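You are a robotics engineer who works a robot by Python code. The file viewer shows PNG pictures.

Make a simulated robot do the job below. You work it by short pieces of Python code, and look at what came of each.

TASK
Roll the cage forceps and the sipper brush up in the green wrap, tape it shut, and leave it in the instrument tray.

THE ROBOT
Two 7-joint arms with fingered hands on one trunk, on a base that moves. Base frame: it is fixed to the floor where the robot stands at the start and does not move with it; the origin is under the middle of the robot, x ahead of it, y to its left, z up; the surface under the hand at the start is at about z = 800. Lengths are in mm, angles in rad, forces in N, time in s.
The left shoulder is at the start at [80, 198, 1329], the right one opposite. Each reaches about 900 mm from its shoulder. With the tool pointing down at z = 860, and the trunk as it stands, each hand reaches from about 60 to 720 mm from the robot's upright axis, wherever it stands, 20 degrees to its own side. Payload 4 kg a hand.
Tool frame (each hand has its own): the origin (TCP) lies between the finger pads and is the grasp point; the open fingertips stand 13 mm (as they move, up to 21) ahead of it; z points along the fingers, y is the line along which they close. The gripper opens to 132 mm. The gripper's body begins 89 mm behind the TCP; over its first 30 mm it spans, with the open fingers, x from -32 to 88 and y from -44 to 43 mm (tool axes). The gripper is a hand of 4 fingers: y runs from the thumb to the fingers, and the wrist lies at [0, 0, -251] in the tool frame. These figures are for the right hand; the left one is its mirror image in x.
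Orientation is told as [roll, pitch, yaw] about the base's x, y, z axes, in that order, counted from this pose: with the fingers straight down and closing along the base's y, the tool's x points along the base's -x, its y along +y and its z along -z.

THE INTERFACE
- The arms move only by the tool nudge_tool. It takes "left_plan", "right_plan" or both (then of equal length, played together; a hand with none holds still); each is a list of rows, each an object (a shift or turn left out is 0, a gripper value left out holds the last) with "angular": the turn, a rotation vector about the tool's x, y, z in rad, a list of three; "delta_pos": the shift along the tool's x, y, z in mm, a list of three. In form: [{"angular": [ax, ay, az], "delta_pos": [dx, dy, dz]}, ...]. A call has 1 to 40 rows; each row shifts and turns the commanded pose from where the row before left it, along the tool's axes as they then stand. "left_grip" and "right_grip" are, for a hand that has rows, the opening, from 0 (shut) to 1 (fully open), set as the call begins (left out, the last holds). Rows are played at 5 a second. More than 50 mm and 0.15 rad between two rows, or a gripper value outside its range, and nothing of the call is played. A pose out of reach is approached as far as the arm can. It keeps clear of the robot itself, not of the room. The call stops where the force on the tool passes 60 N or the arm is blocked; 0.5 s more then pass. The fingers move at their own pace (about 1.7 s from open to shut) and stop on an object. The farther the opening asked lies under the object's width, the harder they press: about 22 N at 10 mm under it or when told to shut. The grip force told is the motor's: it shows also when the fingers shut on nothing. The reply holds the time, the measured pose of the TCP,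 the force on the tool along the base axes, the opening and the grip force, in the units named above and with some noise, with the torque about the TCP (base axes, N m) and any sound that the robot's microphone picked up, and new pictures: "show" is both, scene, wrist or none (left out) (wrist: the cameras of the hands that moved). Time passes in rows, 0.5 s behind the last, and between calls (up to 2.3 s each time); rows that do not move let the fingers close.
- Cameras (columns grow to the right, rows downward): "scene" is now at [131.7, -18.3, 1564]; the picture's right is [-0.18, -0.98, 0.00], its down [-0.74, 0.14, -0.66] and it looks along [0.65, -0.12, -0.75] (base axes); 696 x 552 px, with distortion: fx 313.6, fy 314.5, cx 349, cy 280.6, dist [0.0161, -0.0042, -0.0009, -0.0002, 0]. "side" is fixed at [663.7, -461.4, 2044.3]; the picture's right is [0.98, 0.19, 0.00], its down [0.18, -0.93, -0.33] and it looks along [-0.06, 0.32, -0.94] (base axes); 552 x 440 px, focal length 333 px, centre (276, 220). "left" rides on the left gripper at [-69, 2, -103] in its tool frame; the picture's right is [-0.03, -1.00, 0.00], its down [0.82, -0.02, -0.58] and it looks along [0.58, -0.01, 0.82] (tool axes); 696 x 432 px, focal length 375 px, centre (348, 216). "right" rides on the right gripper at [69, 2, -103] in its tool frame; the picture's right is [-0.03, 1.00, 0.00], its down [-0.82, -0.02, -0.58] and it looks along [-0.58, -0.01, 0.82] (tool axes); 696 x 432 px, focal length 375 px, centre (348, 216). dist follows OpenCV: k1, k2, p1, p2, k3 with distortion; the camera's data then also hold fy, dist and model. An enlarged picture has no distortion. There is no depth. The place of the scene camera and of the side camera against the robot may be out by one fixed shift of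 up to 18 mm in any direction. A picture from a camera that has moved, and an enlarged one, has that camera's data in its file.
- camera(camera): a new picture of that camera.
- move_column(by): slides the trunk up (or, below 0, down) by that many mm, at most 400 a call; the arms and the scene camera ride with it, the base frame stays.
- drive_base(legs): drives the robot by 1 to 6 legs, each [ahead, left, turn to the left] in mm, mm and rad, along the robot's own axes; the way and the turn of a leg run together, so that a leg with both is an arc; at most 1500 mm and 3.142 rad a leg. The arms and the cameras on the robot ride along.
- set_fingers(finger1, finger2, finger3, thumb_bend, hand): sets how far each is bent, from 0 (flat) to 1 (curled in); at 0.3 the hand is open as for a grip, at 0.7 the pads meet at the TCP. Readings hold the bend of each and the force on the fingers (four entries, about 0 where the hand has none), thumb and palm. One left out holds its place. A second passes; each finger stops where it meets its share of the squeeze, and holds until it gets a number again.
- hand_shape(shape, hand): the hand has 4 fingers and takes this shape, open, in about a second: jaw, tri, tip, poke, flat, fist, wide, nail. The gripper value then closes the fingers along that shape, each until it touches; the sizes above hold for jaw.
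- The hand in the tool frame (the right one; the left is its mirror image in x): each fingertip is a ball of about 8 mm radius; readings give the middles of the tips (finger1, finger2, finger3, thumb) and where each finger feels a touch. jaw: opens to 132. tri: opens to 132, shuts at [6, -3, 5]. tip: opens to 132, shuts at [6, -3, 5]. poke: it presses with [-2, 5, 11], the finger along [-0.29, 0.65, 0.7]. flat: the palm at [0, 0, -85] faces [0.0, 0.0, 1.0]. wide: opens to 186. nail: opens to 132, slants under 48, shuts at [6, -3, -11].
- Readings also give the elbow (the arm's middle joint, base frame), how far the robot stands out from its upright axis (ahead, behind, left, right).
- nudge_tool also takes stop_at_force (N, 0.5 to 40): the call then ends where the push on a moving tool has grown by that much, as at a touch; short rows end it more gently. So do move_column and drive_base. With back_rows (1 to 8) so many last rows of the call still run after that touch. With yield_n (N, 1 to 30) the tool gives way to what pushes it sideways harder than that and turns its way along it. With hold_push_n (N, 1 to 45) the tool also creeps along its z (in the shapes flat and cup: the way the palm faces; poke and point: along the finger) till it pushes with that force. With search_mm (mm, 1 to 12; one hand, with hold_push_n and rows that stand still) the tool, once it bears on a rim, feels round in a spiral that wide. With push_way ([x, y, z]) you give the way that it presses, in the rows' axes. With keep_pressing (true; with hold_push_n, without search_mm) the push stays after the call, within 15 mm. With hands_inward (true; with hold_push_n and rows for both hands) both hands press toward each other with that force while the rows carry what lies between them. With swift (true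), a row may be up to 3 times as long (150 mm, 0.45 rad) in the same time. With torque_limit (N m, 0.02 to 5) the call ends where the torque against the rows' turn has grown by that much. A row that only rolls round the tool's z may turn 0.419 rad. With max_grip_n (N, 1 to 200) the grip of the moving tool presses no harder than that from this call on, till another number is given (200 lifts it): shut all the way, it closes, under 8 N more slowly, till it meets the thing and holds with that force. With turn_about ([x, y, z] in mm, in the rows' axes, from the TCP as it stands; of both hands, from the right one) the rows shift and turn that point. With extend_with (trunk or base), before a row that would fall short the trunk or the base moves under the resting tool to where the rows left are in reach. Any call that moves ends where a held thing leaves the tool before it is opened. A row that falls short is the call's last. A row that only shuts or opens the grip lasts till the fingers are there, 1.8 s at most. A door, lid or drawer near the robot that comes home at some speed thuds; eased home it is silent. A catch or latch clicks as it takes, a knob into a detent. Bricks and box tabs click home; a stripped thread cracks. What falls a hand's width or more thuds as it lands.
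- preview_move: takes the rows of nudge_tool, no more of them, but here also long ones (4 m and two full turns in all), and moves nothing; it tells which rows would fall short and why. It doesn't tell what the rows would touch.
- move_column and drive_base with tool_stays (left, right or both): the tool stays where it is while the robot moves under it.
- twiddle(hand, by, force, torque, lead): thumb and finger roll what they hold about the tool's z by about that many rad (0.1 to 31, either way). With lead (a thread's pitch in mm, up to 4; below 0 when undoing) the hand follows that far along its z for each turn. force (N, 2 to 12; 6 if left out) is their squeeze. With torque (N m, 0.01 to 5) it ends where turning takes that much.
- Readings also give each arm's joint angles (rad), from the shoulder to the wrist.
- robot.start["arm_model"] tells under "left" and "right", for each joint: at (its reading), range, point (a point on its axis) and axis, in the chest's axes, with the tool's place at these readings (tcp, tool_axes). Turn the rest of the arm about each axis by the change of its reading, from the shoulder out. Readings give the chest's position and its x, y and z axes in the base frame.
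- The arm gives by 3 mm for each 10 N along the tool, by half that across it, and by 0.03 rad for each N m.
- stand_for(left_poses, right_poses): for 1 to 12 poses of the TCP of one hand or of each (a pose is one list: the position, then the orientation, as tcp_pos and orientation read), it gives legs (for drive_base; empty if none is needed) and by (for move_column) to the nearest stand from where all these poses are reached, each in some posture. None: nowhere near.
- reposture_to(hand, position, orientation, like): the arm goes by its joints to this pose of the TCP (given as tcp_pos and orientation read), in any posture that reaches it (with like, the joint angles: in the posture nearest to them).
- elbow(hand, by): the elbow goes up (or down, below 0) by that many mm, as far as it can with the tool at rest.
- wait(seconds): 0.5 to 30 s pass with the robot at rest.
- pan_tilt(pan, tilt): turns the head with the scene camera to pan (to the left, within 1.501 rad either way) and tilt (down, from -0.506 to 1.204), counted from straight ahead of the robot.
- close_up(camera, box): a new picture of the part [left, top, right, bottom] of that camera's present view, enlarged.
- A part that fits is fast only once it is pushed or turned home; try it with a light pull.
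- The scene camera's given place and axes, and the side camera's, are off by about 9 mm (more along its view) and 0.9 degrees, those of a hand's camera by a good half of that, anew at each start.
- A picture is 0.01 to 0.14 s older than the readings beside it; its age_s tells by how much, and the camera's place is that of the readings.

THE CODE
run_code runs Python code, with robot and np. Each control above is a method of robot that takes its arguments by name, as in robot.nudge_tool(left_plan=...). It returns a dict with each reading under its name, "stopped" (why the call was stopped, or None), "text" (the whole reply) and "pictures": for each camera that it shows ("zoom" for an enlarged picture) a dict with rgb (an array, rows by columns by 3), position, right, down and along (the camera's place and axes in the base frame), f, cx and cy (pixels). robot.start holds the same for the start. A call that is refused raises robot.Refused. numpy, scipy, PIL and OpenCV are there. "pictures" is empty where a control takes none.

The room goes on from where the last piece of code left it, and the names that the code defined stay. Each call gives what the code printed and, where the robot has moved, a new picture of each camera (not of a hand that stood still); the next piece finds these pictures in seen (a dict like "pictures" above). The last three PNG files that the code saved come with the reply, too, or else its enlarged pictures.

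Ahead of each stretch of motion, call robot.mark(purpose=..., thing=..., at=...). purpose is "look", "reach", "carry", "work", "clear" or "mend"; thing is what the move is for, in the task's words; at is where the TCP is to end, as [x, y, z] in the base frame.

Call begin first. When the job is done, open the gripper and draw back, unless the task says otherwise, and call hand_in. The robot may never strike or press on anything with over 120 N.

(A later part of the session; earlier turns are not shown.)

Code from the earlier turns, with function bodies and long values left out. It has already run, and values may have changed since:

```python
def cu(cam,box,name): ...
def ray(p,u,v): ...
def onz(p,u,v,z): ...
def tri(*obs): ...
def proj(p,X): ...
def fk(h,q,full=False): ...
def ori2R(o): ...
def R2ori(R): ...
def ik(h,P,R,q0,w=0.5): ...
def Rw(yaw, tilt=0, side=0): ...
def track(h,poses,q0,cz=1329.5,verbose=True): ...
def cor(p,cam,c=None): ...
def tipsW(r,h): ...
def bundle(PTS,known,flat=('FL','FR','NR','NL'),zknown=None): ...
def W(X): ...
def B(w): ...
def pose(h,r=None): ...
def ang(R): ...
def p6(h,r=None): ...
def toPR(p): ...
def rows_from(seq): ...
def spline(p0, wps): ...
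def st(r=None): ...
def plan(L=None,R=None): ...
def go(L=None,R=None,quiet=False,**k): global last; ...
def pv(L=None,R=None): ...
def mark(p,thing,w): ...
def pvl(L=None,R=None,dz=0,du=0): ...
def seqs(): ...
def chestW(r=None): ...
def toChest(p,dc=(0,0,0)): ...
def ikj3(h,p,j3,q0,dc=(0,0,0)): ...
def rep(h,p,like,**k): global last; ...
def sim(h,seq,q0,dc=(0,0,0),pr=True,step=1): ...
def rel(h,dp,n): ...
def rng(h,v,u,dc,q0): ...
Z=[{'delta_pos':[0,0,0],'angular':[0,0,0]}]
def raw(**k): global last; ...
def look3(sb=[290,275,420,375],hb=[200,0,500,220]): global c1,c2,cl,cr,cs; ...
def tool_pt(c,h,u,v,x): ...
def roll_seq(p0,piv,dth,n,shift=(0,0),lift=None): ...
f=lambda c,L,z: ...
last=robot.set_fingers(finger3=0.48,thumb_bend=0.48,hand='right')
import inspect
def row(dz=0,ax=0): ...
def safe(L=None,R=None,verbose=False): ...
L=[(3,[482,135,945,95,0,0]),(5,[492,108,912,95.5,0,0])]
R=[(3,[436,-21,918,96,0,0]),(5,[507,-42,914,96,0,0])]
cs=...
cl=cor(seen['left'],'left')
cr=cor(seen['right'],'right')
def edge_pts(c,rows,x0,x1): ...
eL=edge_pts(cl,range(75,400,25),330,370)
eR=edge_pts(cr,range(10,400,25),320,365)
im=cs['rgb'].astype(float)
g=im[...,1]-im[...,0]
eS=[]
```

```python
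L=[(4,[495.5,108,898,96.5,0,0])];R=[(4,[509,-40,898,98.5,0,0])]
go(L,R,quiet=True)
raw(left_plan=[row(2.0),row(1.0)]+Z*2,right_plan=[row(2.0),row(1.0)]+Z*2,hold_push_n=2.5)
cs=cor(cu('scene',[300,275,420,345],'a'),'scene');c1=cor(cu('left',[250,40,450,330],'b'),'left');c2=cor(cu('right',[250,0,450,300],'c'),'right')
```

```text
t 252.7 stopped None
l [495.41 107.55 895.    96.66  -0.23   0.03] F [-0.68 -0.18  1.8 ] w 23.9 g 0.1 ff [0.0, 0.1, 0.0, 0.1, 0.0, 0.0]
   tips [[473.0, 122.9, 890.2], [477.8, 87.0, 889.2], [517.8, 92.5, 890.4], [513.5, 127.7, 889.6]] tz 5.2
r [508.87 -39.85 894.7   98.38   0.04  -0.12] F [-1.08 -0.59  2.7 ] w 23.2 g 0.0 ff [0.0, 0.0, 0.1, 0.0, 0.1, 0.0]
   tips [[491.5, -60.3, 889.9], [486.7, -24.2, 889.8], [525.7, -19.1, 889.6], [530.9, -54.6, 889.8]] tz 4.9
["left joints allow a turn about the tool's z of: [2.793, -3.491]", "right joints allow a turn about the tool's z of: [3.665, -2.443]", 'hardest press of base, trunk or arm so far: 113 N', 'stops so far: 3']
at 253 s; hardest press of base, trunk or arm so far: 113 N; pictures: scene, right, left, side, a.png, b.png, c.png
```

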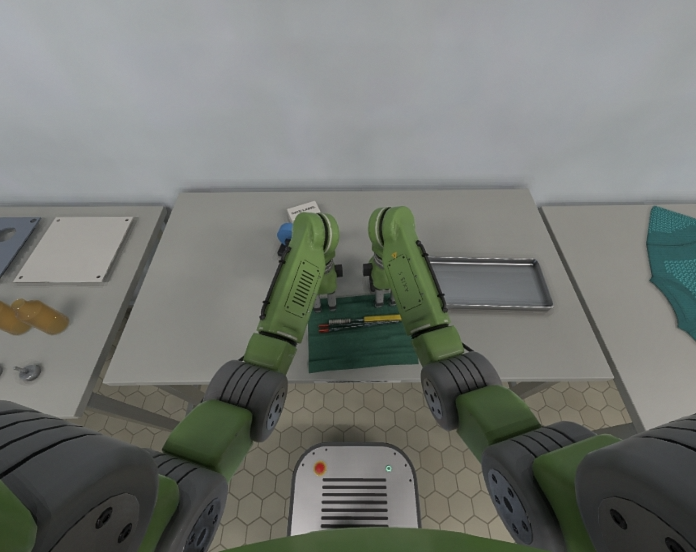

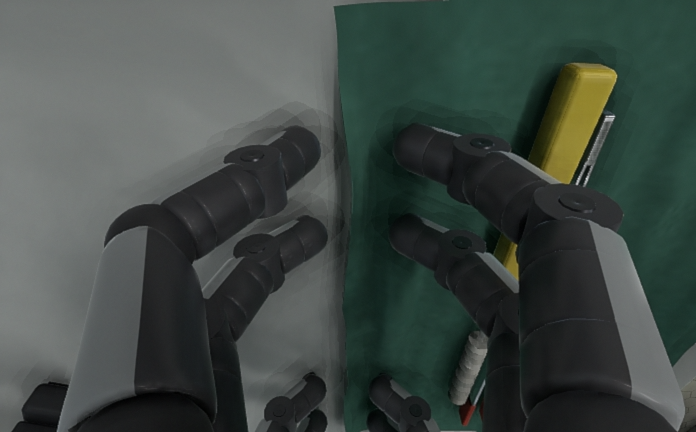

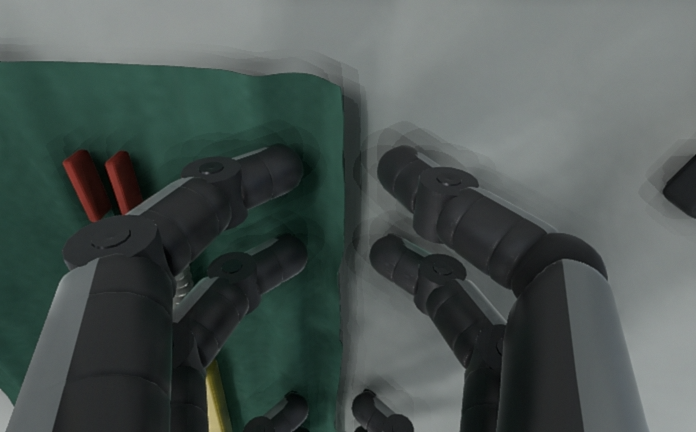

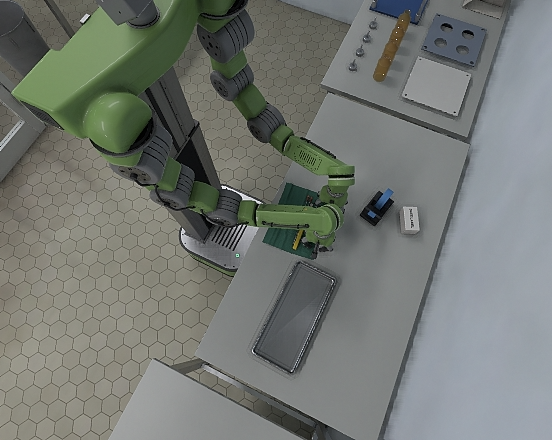

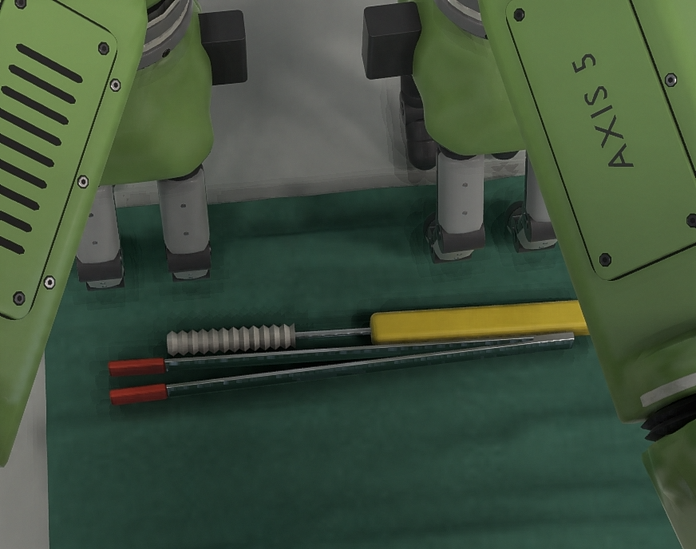

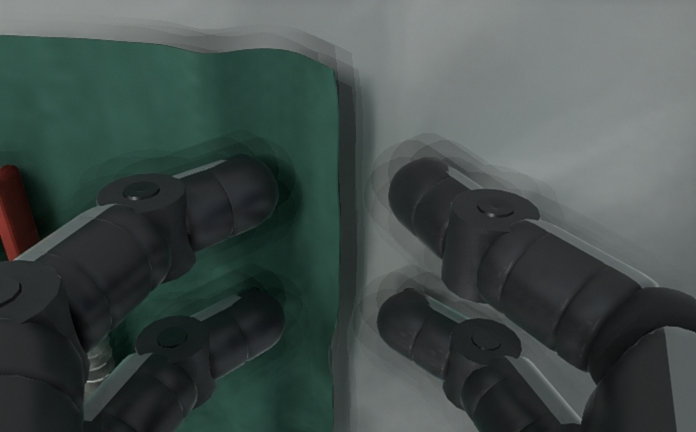

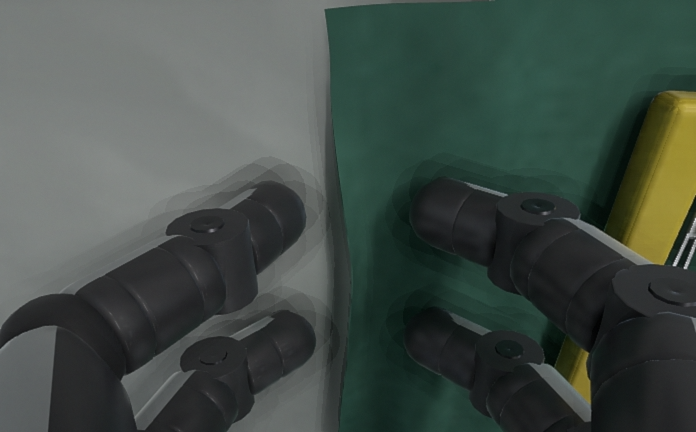

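```python
raw(left_plan=[row(0.8)]+Z*5,right_plan=[row(0.8)]+Z*5,left_grip=0,right_grip=0,hold_push_n=3,max_grip_n=14)
c1=cor(cu('left',[250,40,450,330],'b'),'left');c2=cor(cu('right',[250,0,450,300],'c'),'right')
```

```text
t 254.9 stopped None
l [495.05 107.35 895.4   96.66  -0.35  -0.02] F [ 0.8  -0.31  2.  ] w 0.0 g 14.2 ff [0.0, 0.1, 0.0, 0.1, 0.0, 0.1]
   tips [[483.5, 124.3, 889.3], [489.0, 88.6, 889.2], [503.0, 90.4, 889.5], [498.0, 126.9, 888.9]] tz 6.2
r [508.44 -40.58 896.1   98.72  -0.23   0.03] F [0.01 1.55 2.  ] w 0.0 g 13.6 ff [0.0, 0.0, 0.0, 0.0, 0.1, 0.1]
   tips [[505.4, -59.3, 890.7], [501.5, -23.7, 890.8], [508.3, -22.4, 891.4], [513.5, -58.9, 889.8]] tz 5.4
["left joints allow a turn about the tool's z of: [2.793, -3.491]", "right joints allow a turn about the tool's z of: [3.665, -2.443]", 'hardest press of base, trunk or arm so far: 113 N', 'stops so far: 3']
at 256 s; hardest press of base, trunk or arm so far: 113 N; pictures: scene, right, left, side, b.png, c.png
```

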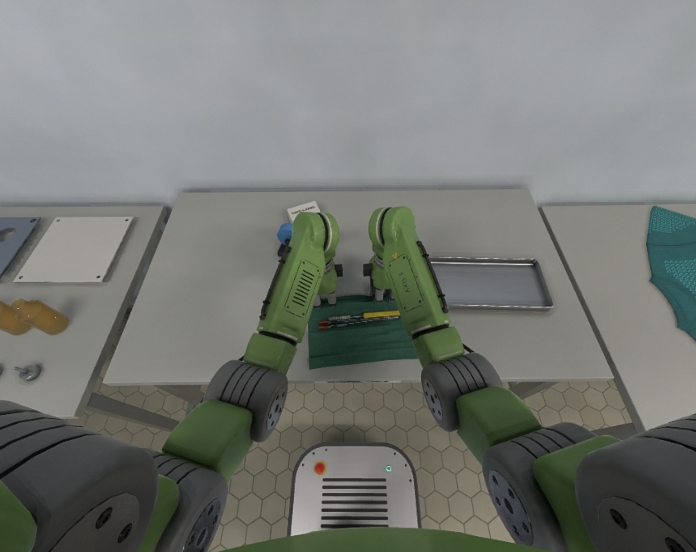

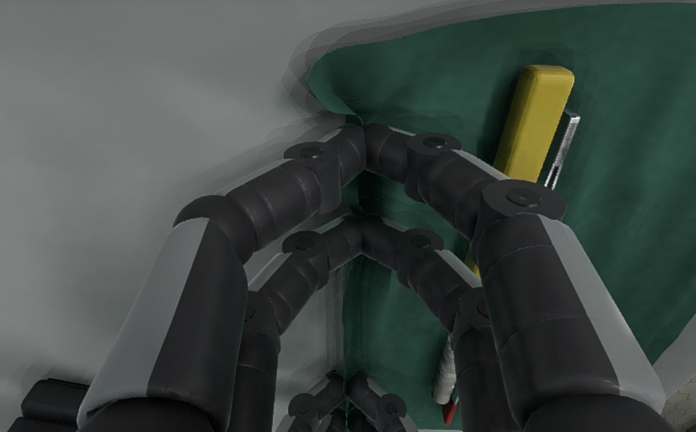

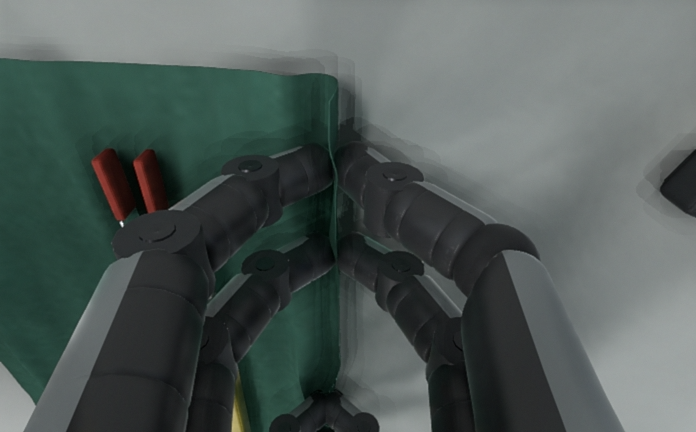

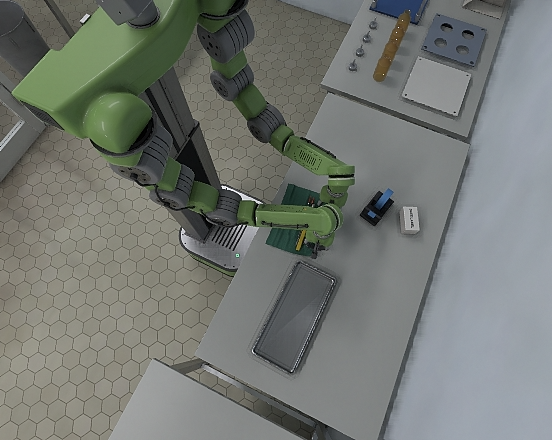

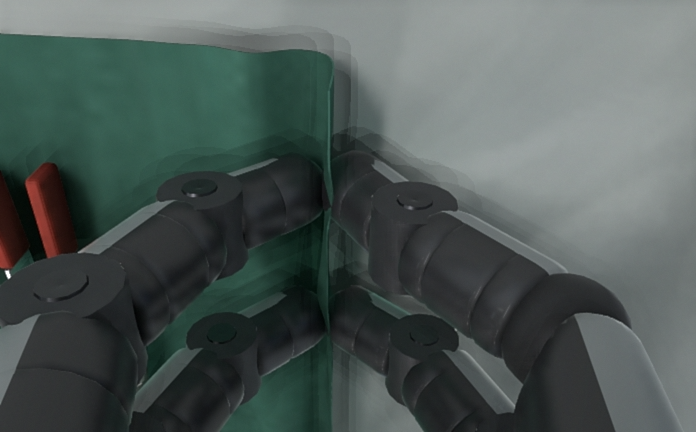

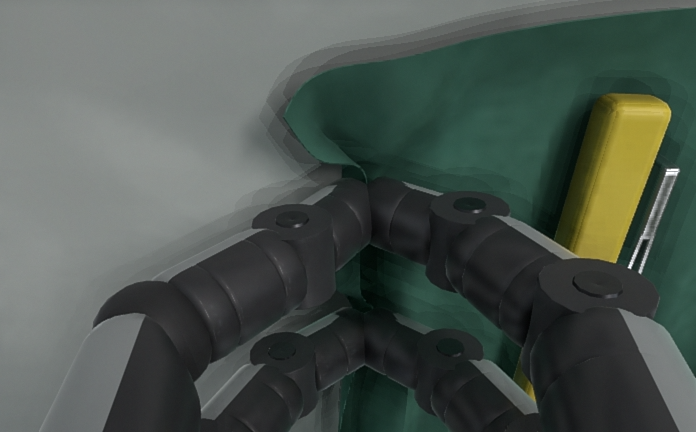

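```python
L=[(5,p6('left')+[-3,0,14,0,0,0])];R=[(5,p6('right')+[0,0,2.0,0,0,0])]
go(L,R,right_grip=0.17)
cs=cor(cu('scene',[330,275,420,325],'a'),'scene');c1=cor(cu('left',[270,250,410,430],'b'),'left');c2=cor(cu('right',[250,0,450,400],'c'),'right')
```

```text
t 259.5 stopped None
l [492.8  106.45 908.3   96.66  -0.34   0.04] F [-0.38 -0.51  0.4 ] w 0.0 g 13.7 ff [0.0, 0.1, 0.1, 0.0, 0.0, 0.1]
   tips [[481.3, 123.4, 902.2], [486.8, 87.7, 902.1], [500.8, 89.5, 902.3], [495.8, 125.7, 901.5]] tz 6.2
r [508.66 -40.62 896.6   98.72  -0.11   0.02] F [ 0.65  0.69 -0.6 ] w 20.8 g 0.1 ff [0.1, 0.0, 0.1, 0.0, 0.0, 0.1]
   tips [[492.8, -60.9, 891.3], [487.3, -25.8, 891.3], [524.5, -20.4, 891.1], [530.3, -55.1, 890.9]] tz 5.4
["left joints allow a turn about the tool's z of: [2.793, -3.491]", "right joints allow a turn about the tool's z of: [3.665, -2.443]", 'hardest press of base, trunk or arm so far: 113 N', 'stops so far: 3']
at 261 s; hardest press of base, trunk or arm so far: 113 N; pictures: scene, right, left, side, a.png, b.png, c.png
```

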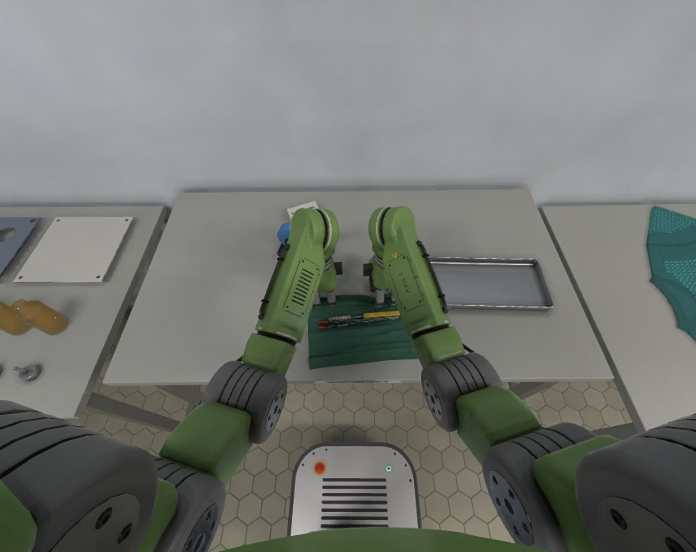

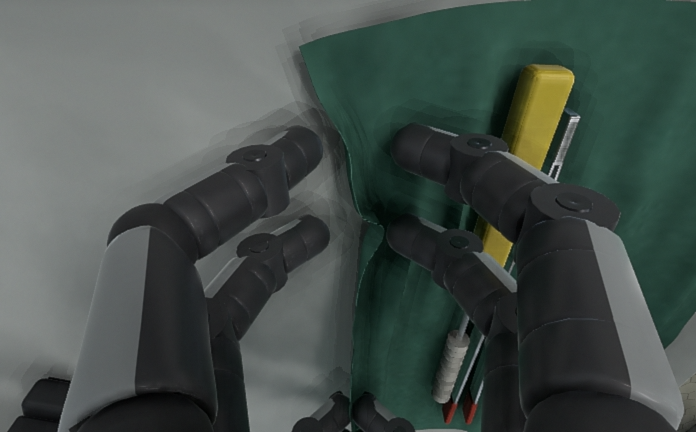

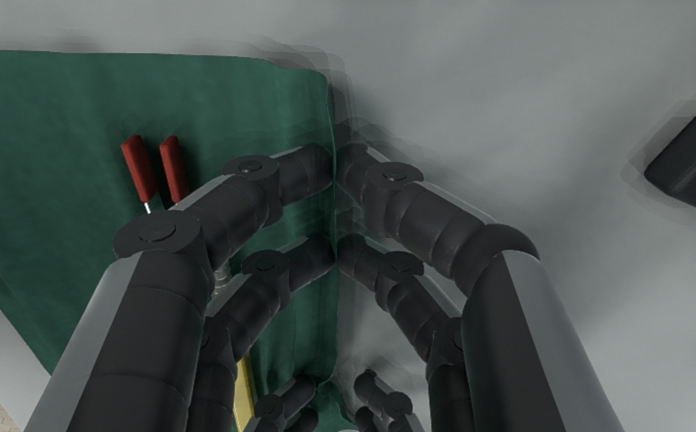

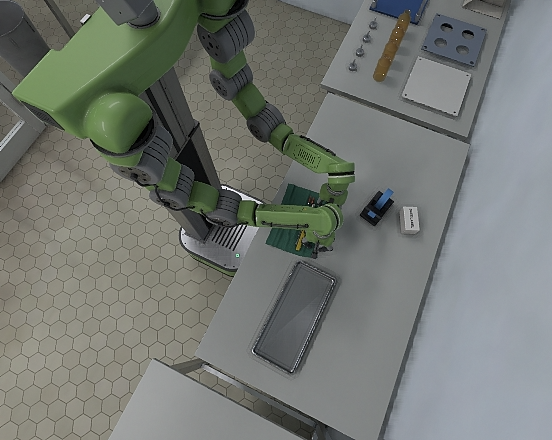

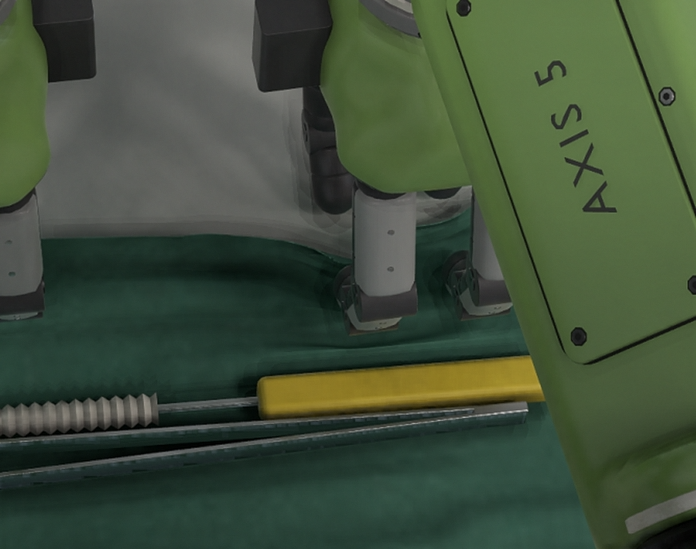

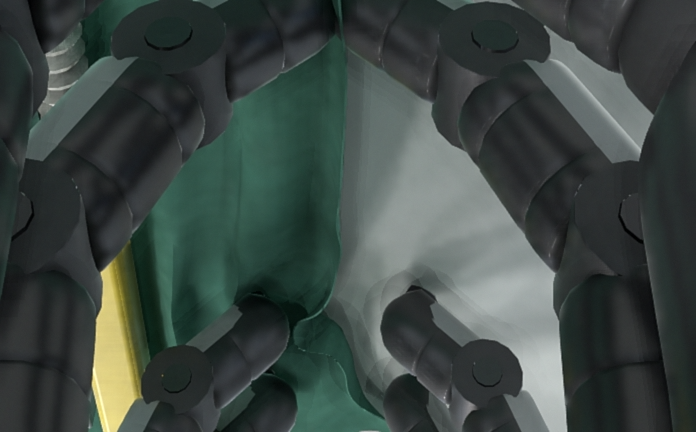

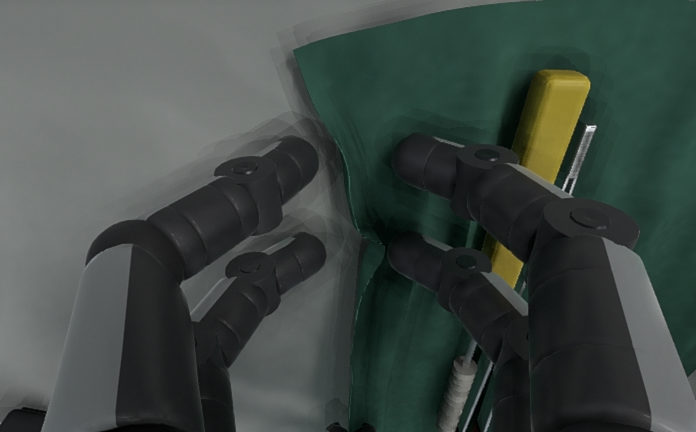

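```python
go(None,[(3,p6('right')+[0,0,7,0,0,0])])
cs=cor(cu('scene',[345,280,405,320],'a'),'scene');c1=cor(cu('left',[280,340,400,430],'b'),'left');c2=cor(cu('right',[280,100,460,300],'c'),'right')
```

```text
t 264.1 stopped None
l [492.8  106.45 908.3   96.66  -0.34   0.04] F [ 0.49 -0.29 -0.1 ] w 0.0 g 13.9 ff [0.0, 0.0, 0.1, 0.0, 0.0, 0.0]
   tips [[481.3, 123.4, 902.2], [486.8, 87.7, 902.1], [500.8, 89.5, 902.3], [495.8, 125.7, 901.5]] tz 6.2
r [507.28 -40.47 904.2   98.72  -0.23   0.03] F [-0.14 -0.66 -0.8 ] w 20.8 g 0.0 ff [0.0, 0.0, 0.1, 0.0, 0.0, 0.1]
   tips [[491.4, -60.7, 898.8], [485.9, -25.6, 898.8], [523.1, -20.2, 898.8], [528.9, -55.0, 898.6]] tz 5.4
["right joints allow a turn about the tool's z of: [3.665, -2.443]", 'hardest press of base, trunk or arm so far: 113 N', 'stops so far: 3']
at 265 s; hardest press of base, trunk or arm so far: 113 N; pictures: scene, right, side, a.png, b.png, c.png
```

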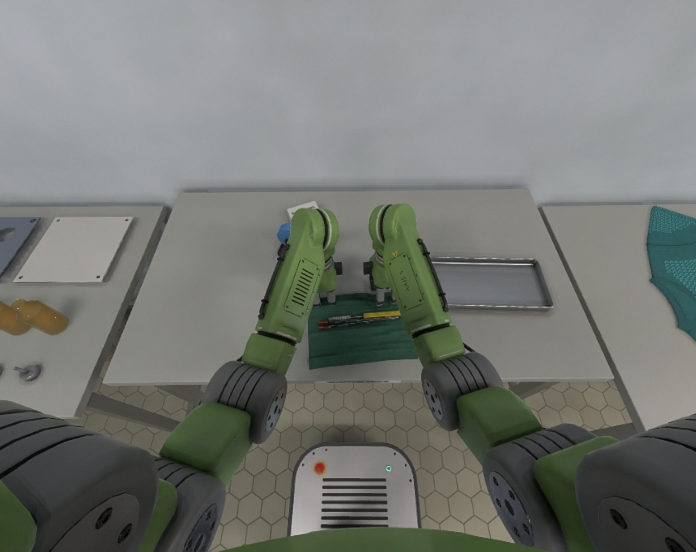

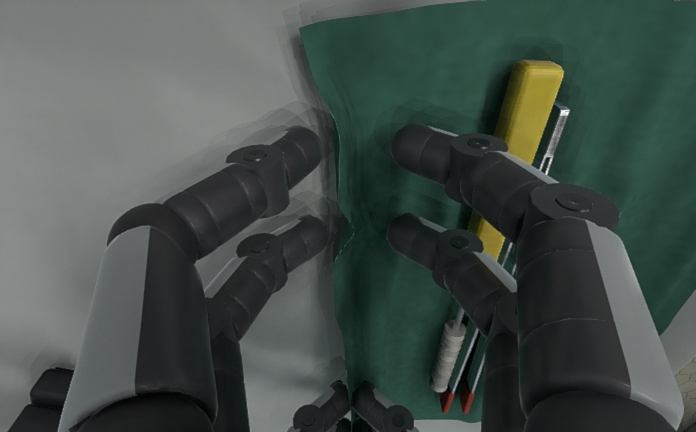

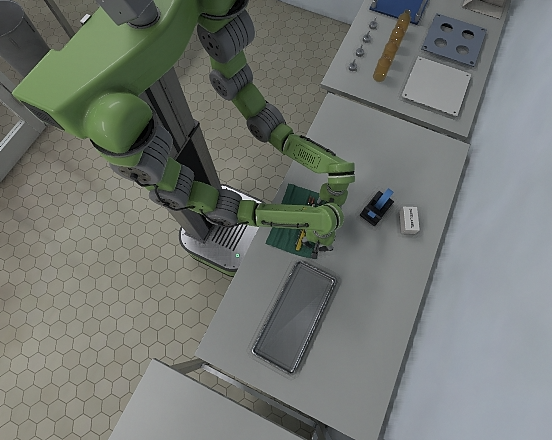

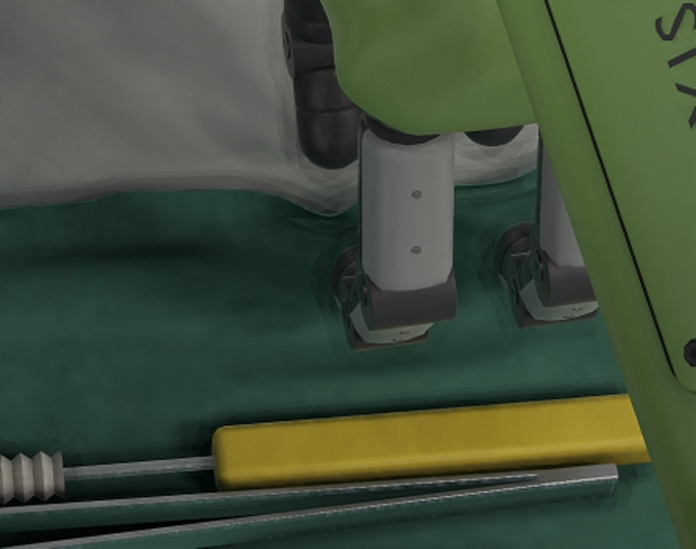

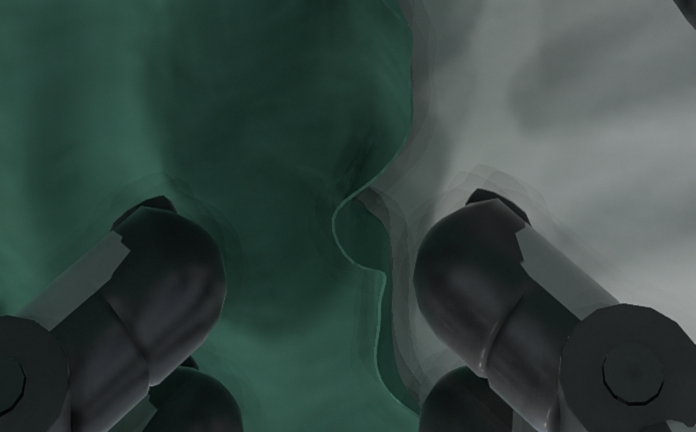

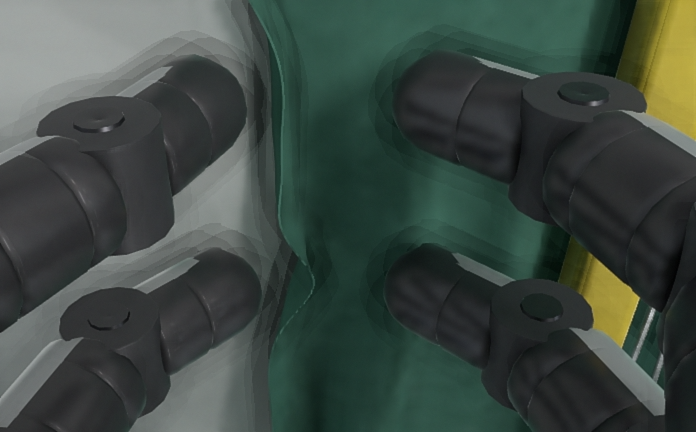

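```python
print(f(c2,[(283,60),(280,200),(313,285),(272,360)],889))
go(None,[(4,[510.5,-40,897,98.7,0,0])],right_grip=0.21,quiet=True)
raw(right_plan=[row(1.5),row(0.5)]+Z*1,hold_push_n=2.5)
c2=cor(cu('right',[280,100,460,300],'c'),'right')
```

```text
[[517.0, -62.0], [514.0, -35.0], [506.0, -17.0], [512.0, 4.0]]
t 270.4 stopped None
l [492.61 106.4  908.5   96.66  -0.23  -0.03] F [ 1.26 -0.08  4.3 ] w 0.0 g 14.0 ff [0.0, 0.0, 0.0, 0.0, 0.1, 0.0]
   tips [[481.1, 123.4, 902.4], [489.0, 88.0, 903.7], [501.1, 89.4, 900.4], [495.6, 125.7, 901.7]] tz 6.4
r [513.28 -39.31 894.1   98.84  -0.11   0.02] F [-0.98 -0.98  4.  ] w 27.2 g 0.0 ff [0.0, 0.0, 0.0, 0.0, 0.1, 0.0]
   tips [[495.0, -60.6, 888.2], [489.2, -24.9, 889.0], [533.0, -18.0, 889.0], [537.8, -54.0, 888.6]] tz 5.4
["right joints allow a turn about the tool's z of: [3.665, -2.443]", 'hardest press of base, trunk or arm so far: 113 N', 'stops so far: 3']
at 271 s; hardest press of base, trunk or arm so far: 113 N; pictures: scene, right, side, c.png
```

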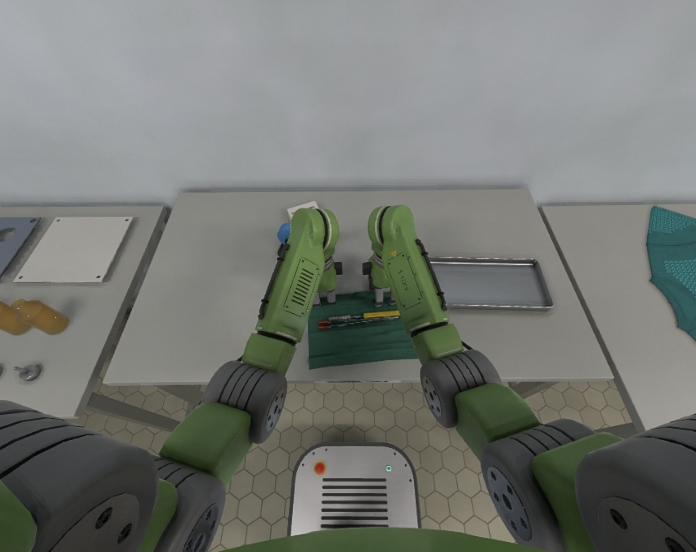

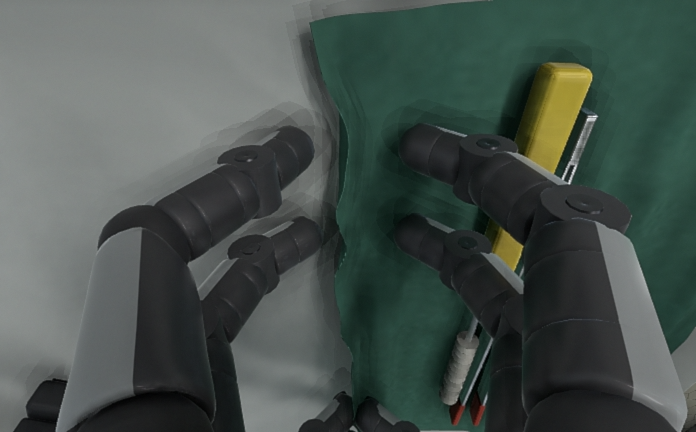

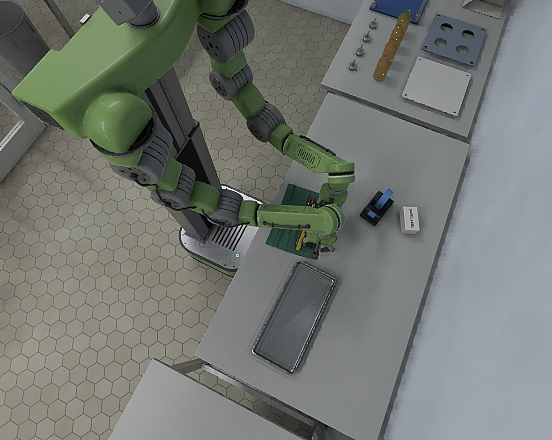

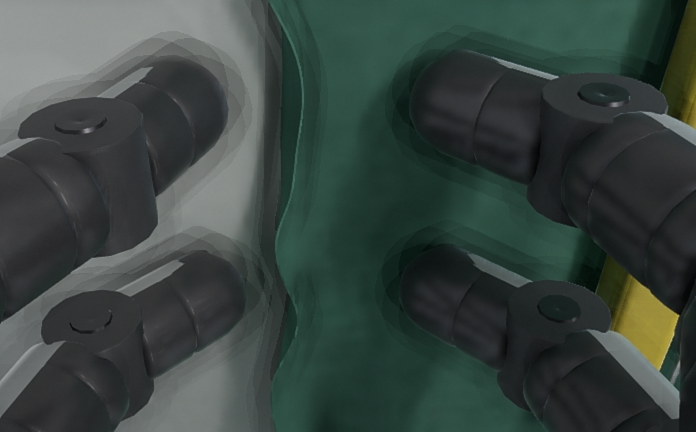

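```python
raw(right_plan=[row(0.8)]+Z*5,right_grip=0,hold_push_n=3.5,max_grip_n=14)
c1=cor(cu('left',[280,130,400,430],'b'),'left');c2=cor(cu('right',[270,40,460,330],'c'),'right')
```

```text
t 275.1 stopped None
l [492.68 106.53 908.3   96.66  -0.34   0.04] F [0.48 0.13 0.2 ] w 0.0 g 14.4 ff [0.0, 0.1, 0.0, 0.0, 0.0, 0.1]
   tips [[481.2, 123.5, 902.2], [489.1, 88.1, 903.5], [501.2, 89.5, 900.2], [495.7, 125.8, 901.5]] tz 6.4
r [512.78 -38.2  896.    98.72  -0.44   0.18] F [ 0.73 -0.43  2.1 ] w 0.1 g 13.9 ff [0.1, 0.0, 0.6, 0.0, 0.0, 0.0]
   tips [[510.4, -56.5, 890.4], [499.3, -22.5, 890.6], [515.4, -19.9, 889.8], [516.5, -55.5, 890.8]] tz 5.6
["right joints allow a turn about the tool's z of: [3.665, -2.443]", 'hardest press of base, trunk or arm so far: 113 N', 'stops so far: 3']
at 276 s; hardest press of base, trunk or arm so far: 113 N; pictures: scene, right, side, b.png, c.png
```

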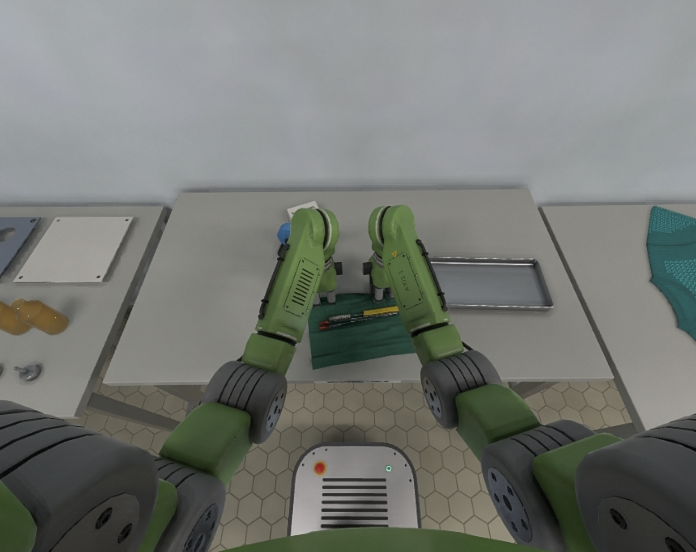

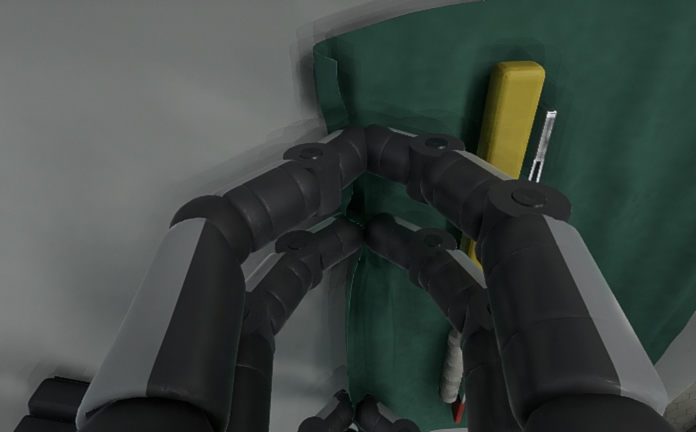

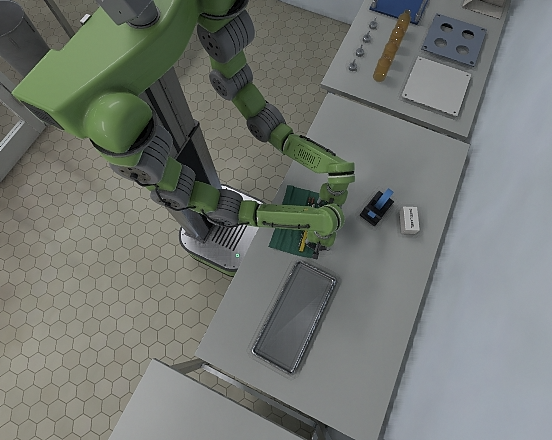

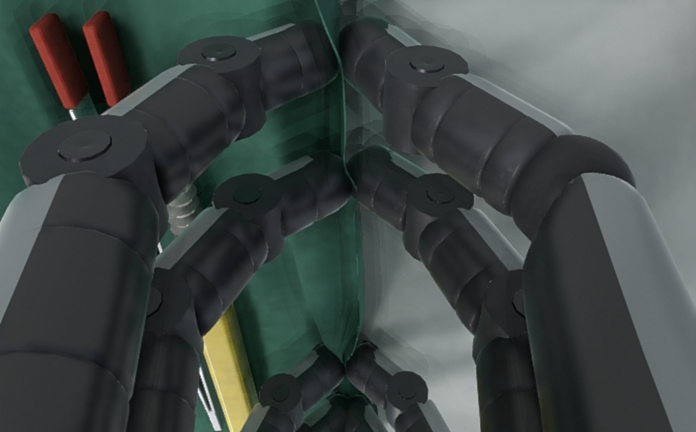

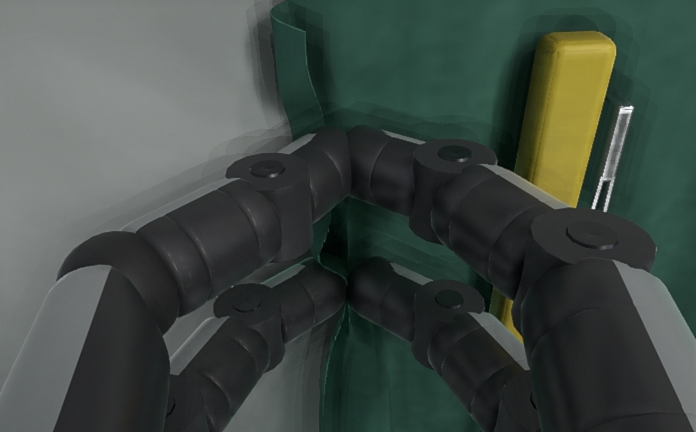

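```python
mark('work','green wrap',[425,100,912])
L=[(5,[485,105.5,924,97,0,0])];R=[(5,[505,-39,922,98,0,0])]
go(L,R)
cs=cor(cu('scene',[300,275,430,375],'a'),'scene');c2=cor(cu('right',[270,0,600,330],'c'),'right')
```

```text
t 277.5 stopped None
l [484.25 105.56 922.8   97.17   0.16  -0.14] F [-0.92 -0.03  1.1 ] w 0.0 g 13.6 ff [0.0, 0.0, 0.0, 0.1, 0.0, 0.0]
   tips [[472.5, 122.4, 916.8], [480.8, 87.1, 918.1], [493.7, 88.9, 915.4], [487.0, 124.8, 915.9]] tz 6.3
r [503.81 -40.65 920.6   97.75   0.43  -0.23] F [-1.5  -0.19  1.4 ] w 0.1 g 14.4 ff [0.1, 0.0, 0.0, 0.0, 0.1, 0.0]
   tips [[501.0, -58.9, 915.2], [490.5, -24.7, 915.3], [506.6, -22.4, 914.2], [507.2, -58.1, 915.4]] tz 5.6
["left joints allow a turn about the tool's z of: [2.793, -3.665]", "right joints allow a turn about the tool's z of: [3.84, -2.443]", 'hardest press of base, trunk or arm so far: 113 N', 'stops so far: 3']
at 278 s; hardest press of base, trunk or arm so far: 113 N; pictures: scene, right, left, side, a.png, c.png
```

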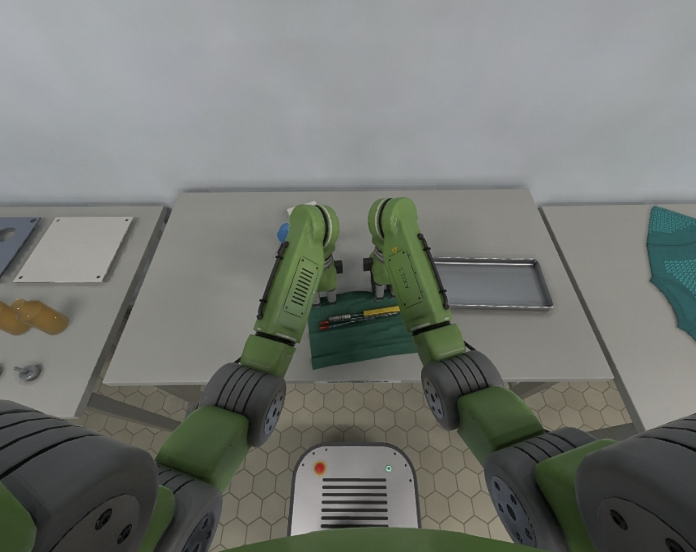

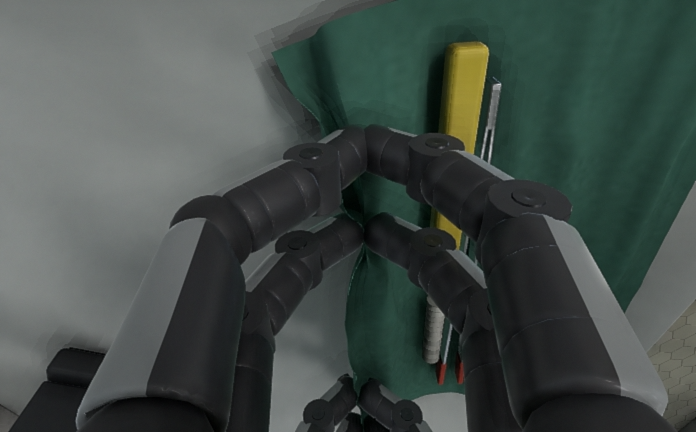

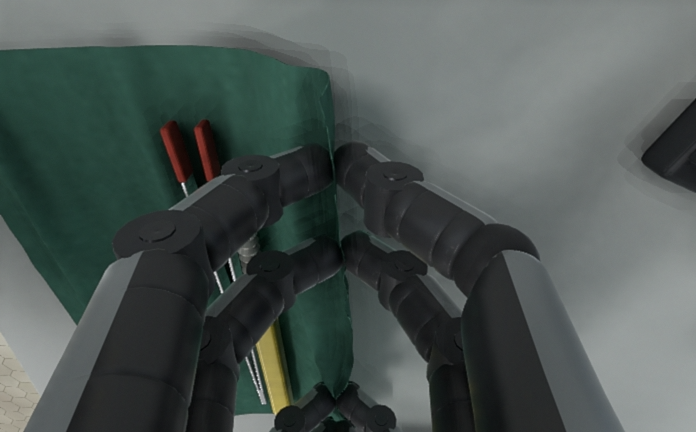

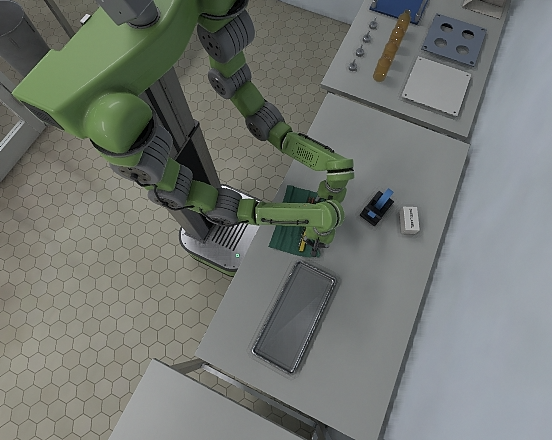

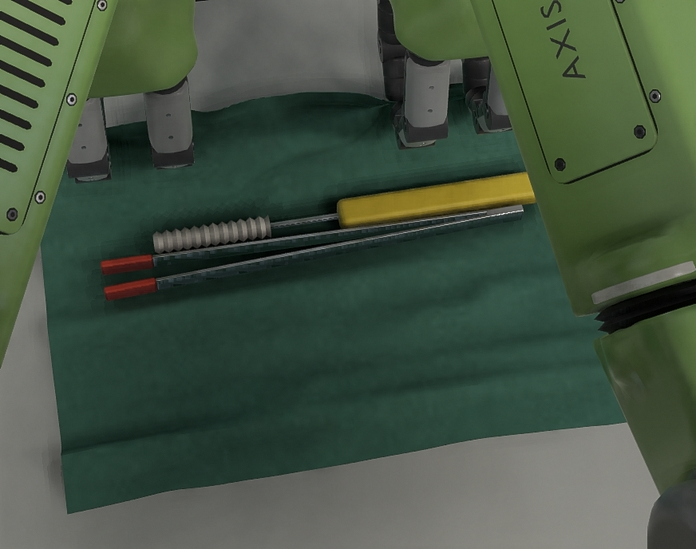

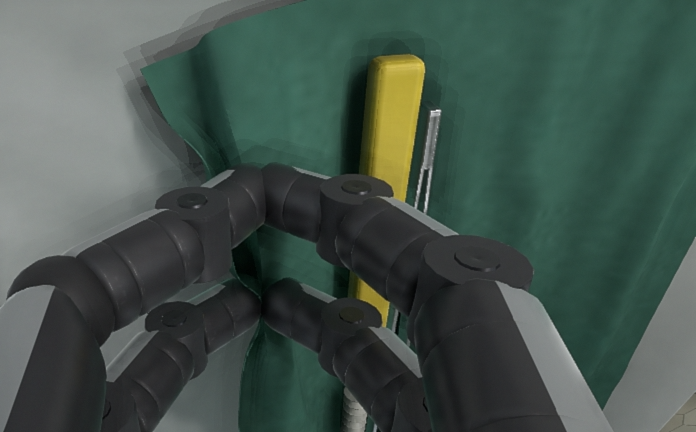

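```python
cr=cor(seen['right'],'right');cl=cor(seen['left'],'left')
print('brush far side',f(cs,[(155,233),(268,218),(342,199),(527,173)],891),'forceps near',f(cs,[(106,300),(300,256),(521,218)],884))
print('R cam handle',f(cr,[(449,44),(487,44),(438,240)],892),'L cam tips',f(cl,[(168,123),(203,121)],892))
print('near edge',f(cs,[(67,513),(170,490),(330,465),(480,438),(625,423)],882))
```

```text
brush far side [[445.0, 96.0], [453.0, 42.0], [463.0, 7.0], [477.0, -82.0]] forceps near [[414.0, 118.0], [436.0, 27.0], [456.0, -78.0]]
R cam handle [[477.0, -90.0], [464.0, -92.0], [460.0, -5.0]] L cam tips [[418.0, 121.0], [431.0, 124.0]]
near edge [[315.0, 130.0], [325.0, 85.0], [336.0, 15.0], [349.0, -52.0], [355.0, -117.0]]
at 278 s; hardest press of base, trunk or arm so far: 113 N; pictures: none, as the robot has not moved
```

```python
L=[(4,[505,104,915,95,0,0]),(7,[547,100,912,90,0,0])]
R=[(4,[522,-43,915,95,0,0]),(7,[556,-47.5,912,90,0,0])]
if safe(L,R):
    go(L,R)
    cs=cor(cu('scene',[300,255,430,365],'a'),'scene')
```

```text
left J3y 189 margin 39 err 0.0 end q [-0.26  0.2   0.66  0.88  2.39  2.16 -0.49]
right J3y 184 margin 34 err 0.0 end q [-0.24  0.32  0.41  1.05  2.35  2.23 -0.55]
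t 283.7 stopped None
l [547.33  99.95 913.    89.84   0.29   0.12] F [-0.3  -1.63  0.2 ] w 0.0 g 13.4 ff [0.1, 0.0, 0.0, 0.0, 0.0, 0.1]
   tips [[537.9, 118.2, 907.1], [541.6, 82.1, 908.2], [554.5, 82.2, 905.5], [552.5, 118.7, 906.2]] tz 6.3
r [556.23 -46.99 912.1   89.9    0.29   0.06] F [-0.51 -0.03 -0.2 ] w 0.1 g 13.9 ff [0.1, 0.0, 0.0, 0.0, 0.0, 0.0]
   tips [[551.0, -64.7, 906.6], [545.2, -29.4, 906.9], [561.5, -29.3, 905.8], [557.2, -64.7, 906.9]] tz 5.6
["left joints allow a turn about the tool's z of: [2.618, -3.491]", "right joints allow a turn about the tool's z of: [3.491, -2.618]", 'hardest press of base, trunk or arm so far: 113 N', 'stops so far: 3']
at 284 s; hardest press of base, trunk or arm so far: 113 N; pictures: scene, right, left, side, a.png
```

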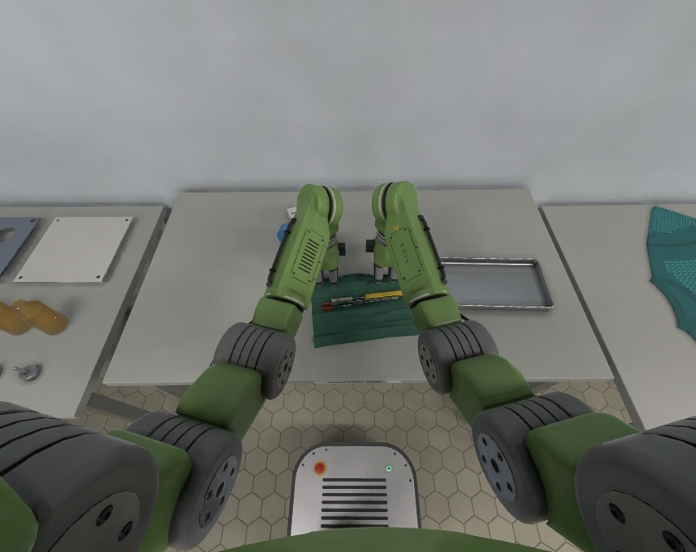

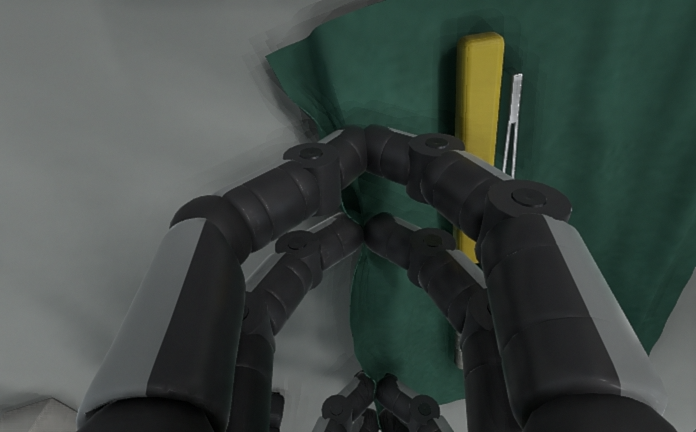

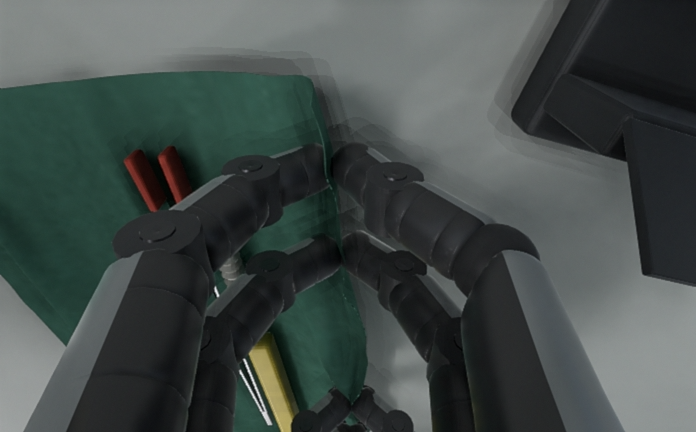

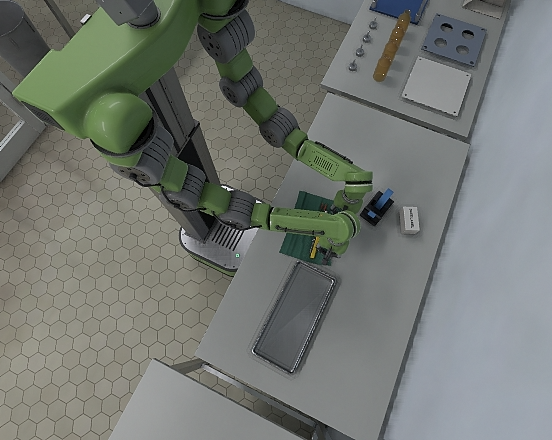

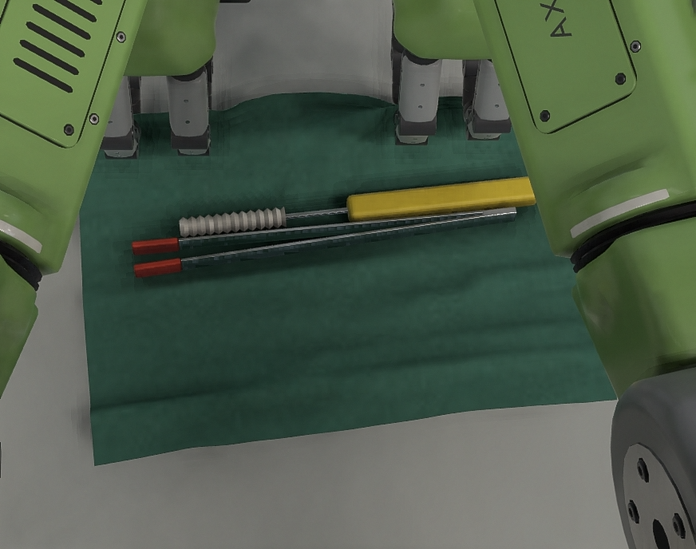

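```python
cr=cor(seen['right'],'right');cl=cor(seen['left'],'left')
print('brush far side',f(cs,[(181,219),(283,208),(350,195),(528,177)],892),'forceps near',f(cs,[(136,277),(320,247),(515,219)],884))
print('R cam handle',f(cr,[(462,36),(503,35),(456,255)],893),'L cam tips',f(cl,[(131,152),(166,148)],892))
print('near edge',f(cs,[(95,465),(190,448),(330,431),(470,410),(615,400)],882), 'R corner',f(cr,[(266,57),(385,0)],884))
```

```text
brush far side [[498.0, 91.0], [504.0, 37.0], [512.0, 2.0], [523.0, -92.0]] forceps near [[468.0, 113.0], [485.0, 18.0], [502.0, -85.0]]
R cam handle [[522.0, -98.0], [509.0, -98.0], [511.0, -5.0]] L cam tips [[473.0, 117.0], [486.0, 119.0]]
near edge [[367.0, 128.0], [376.0, 83.0], [385.0, 15.0], [395.0, -54.0], [401.0, -126.0]] R corner [[586.0, -91.0], [546.0, -107.0]]
at 284 s; hardest press of base, trunk or arm so far: 113 N; pictures: none, as the robot has not moved
```

```python
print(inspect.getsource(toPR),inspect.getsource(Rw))
PO=np.array([508,12.]);PA=8.0
def pk(s,t,h):
    a=np.radians(PA);return np.array([PO[0]+s*np.cos(a)-t*np.sin(a),PO[1]+s*np.sin(a)+t*np.cos(a),881+h])
def topk(P):
    a=np.radians(PA);d_=np.array(P[:2])-PO;return np.array([d_[0]*np.cos(a)+d_[1]*np.sin(a),-d_[0]*np.sin(a)+d_[1]*np.cos(a),P[2]-881])
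def tcp_for(Pw,off,yaw,tilt,side=0):
    R=toPR([0,0,0,yaw,tilt,side])[1]
    return np.r_[Pw-R@np.array(off),yaw,tilt,side]
offL=np.array(last['left_fingertips']).mean(0);offR=np.array(last['right_fingertips'])[[1,2]].mean(0)
print(offL,offR)
print(tcp_for(W(tipsW(last,'left')).mean(0),offL,*p6('left')[3:]),p6('left'))
print(topk(W(tipsW(last,'left')).mean(0)),topk(W(tipsW(last,'right'))[[1,2]].mean(0)))
```

```text
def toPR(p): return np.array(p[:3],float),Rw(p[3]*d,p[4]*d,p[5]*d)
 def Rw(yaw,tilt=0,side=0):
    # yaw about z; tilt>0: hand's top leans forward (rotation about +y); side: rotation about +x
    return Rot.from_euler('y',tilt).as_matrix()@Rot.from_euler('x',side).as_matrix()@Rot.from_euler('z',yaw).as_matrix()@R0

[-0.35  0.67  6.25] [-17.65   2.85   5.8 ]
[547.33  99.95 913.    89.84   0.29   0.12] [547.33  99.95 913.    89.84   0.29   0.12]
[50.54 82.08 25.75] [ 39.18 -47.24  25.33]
at 284 s; hardest press of base, trunk or arm so far: 113 N; pictures: none, as the robot has not moved
```

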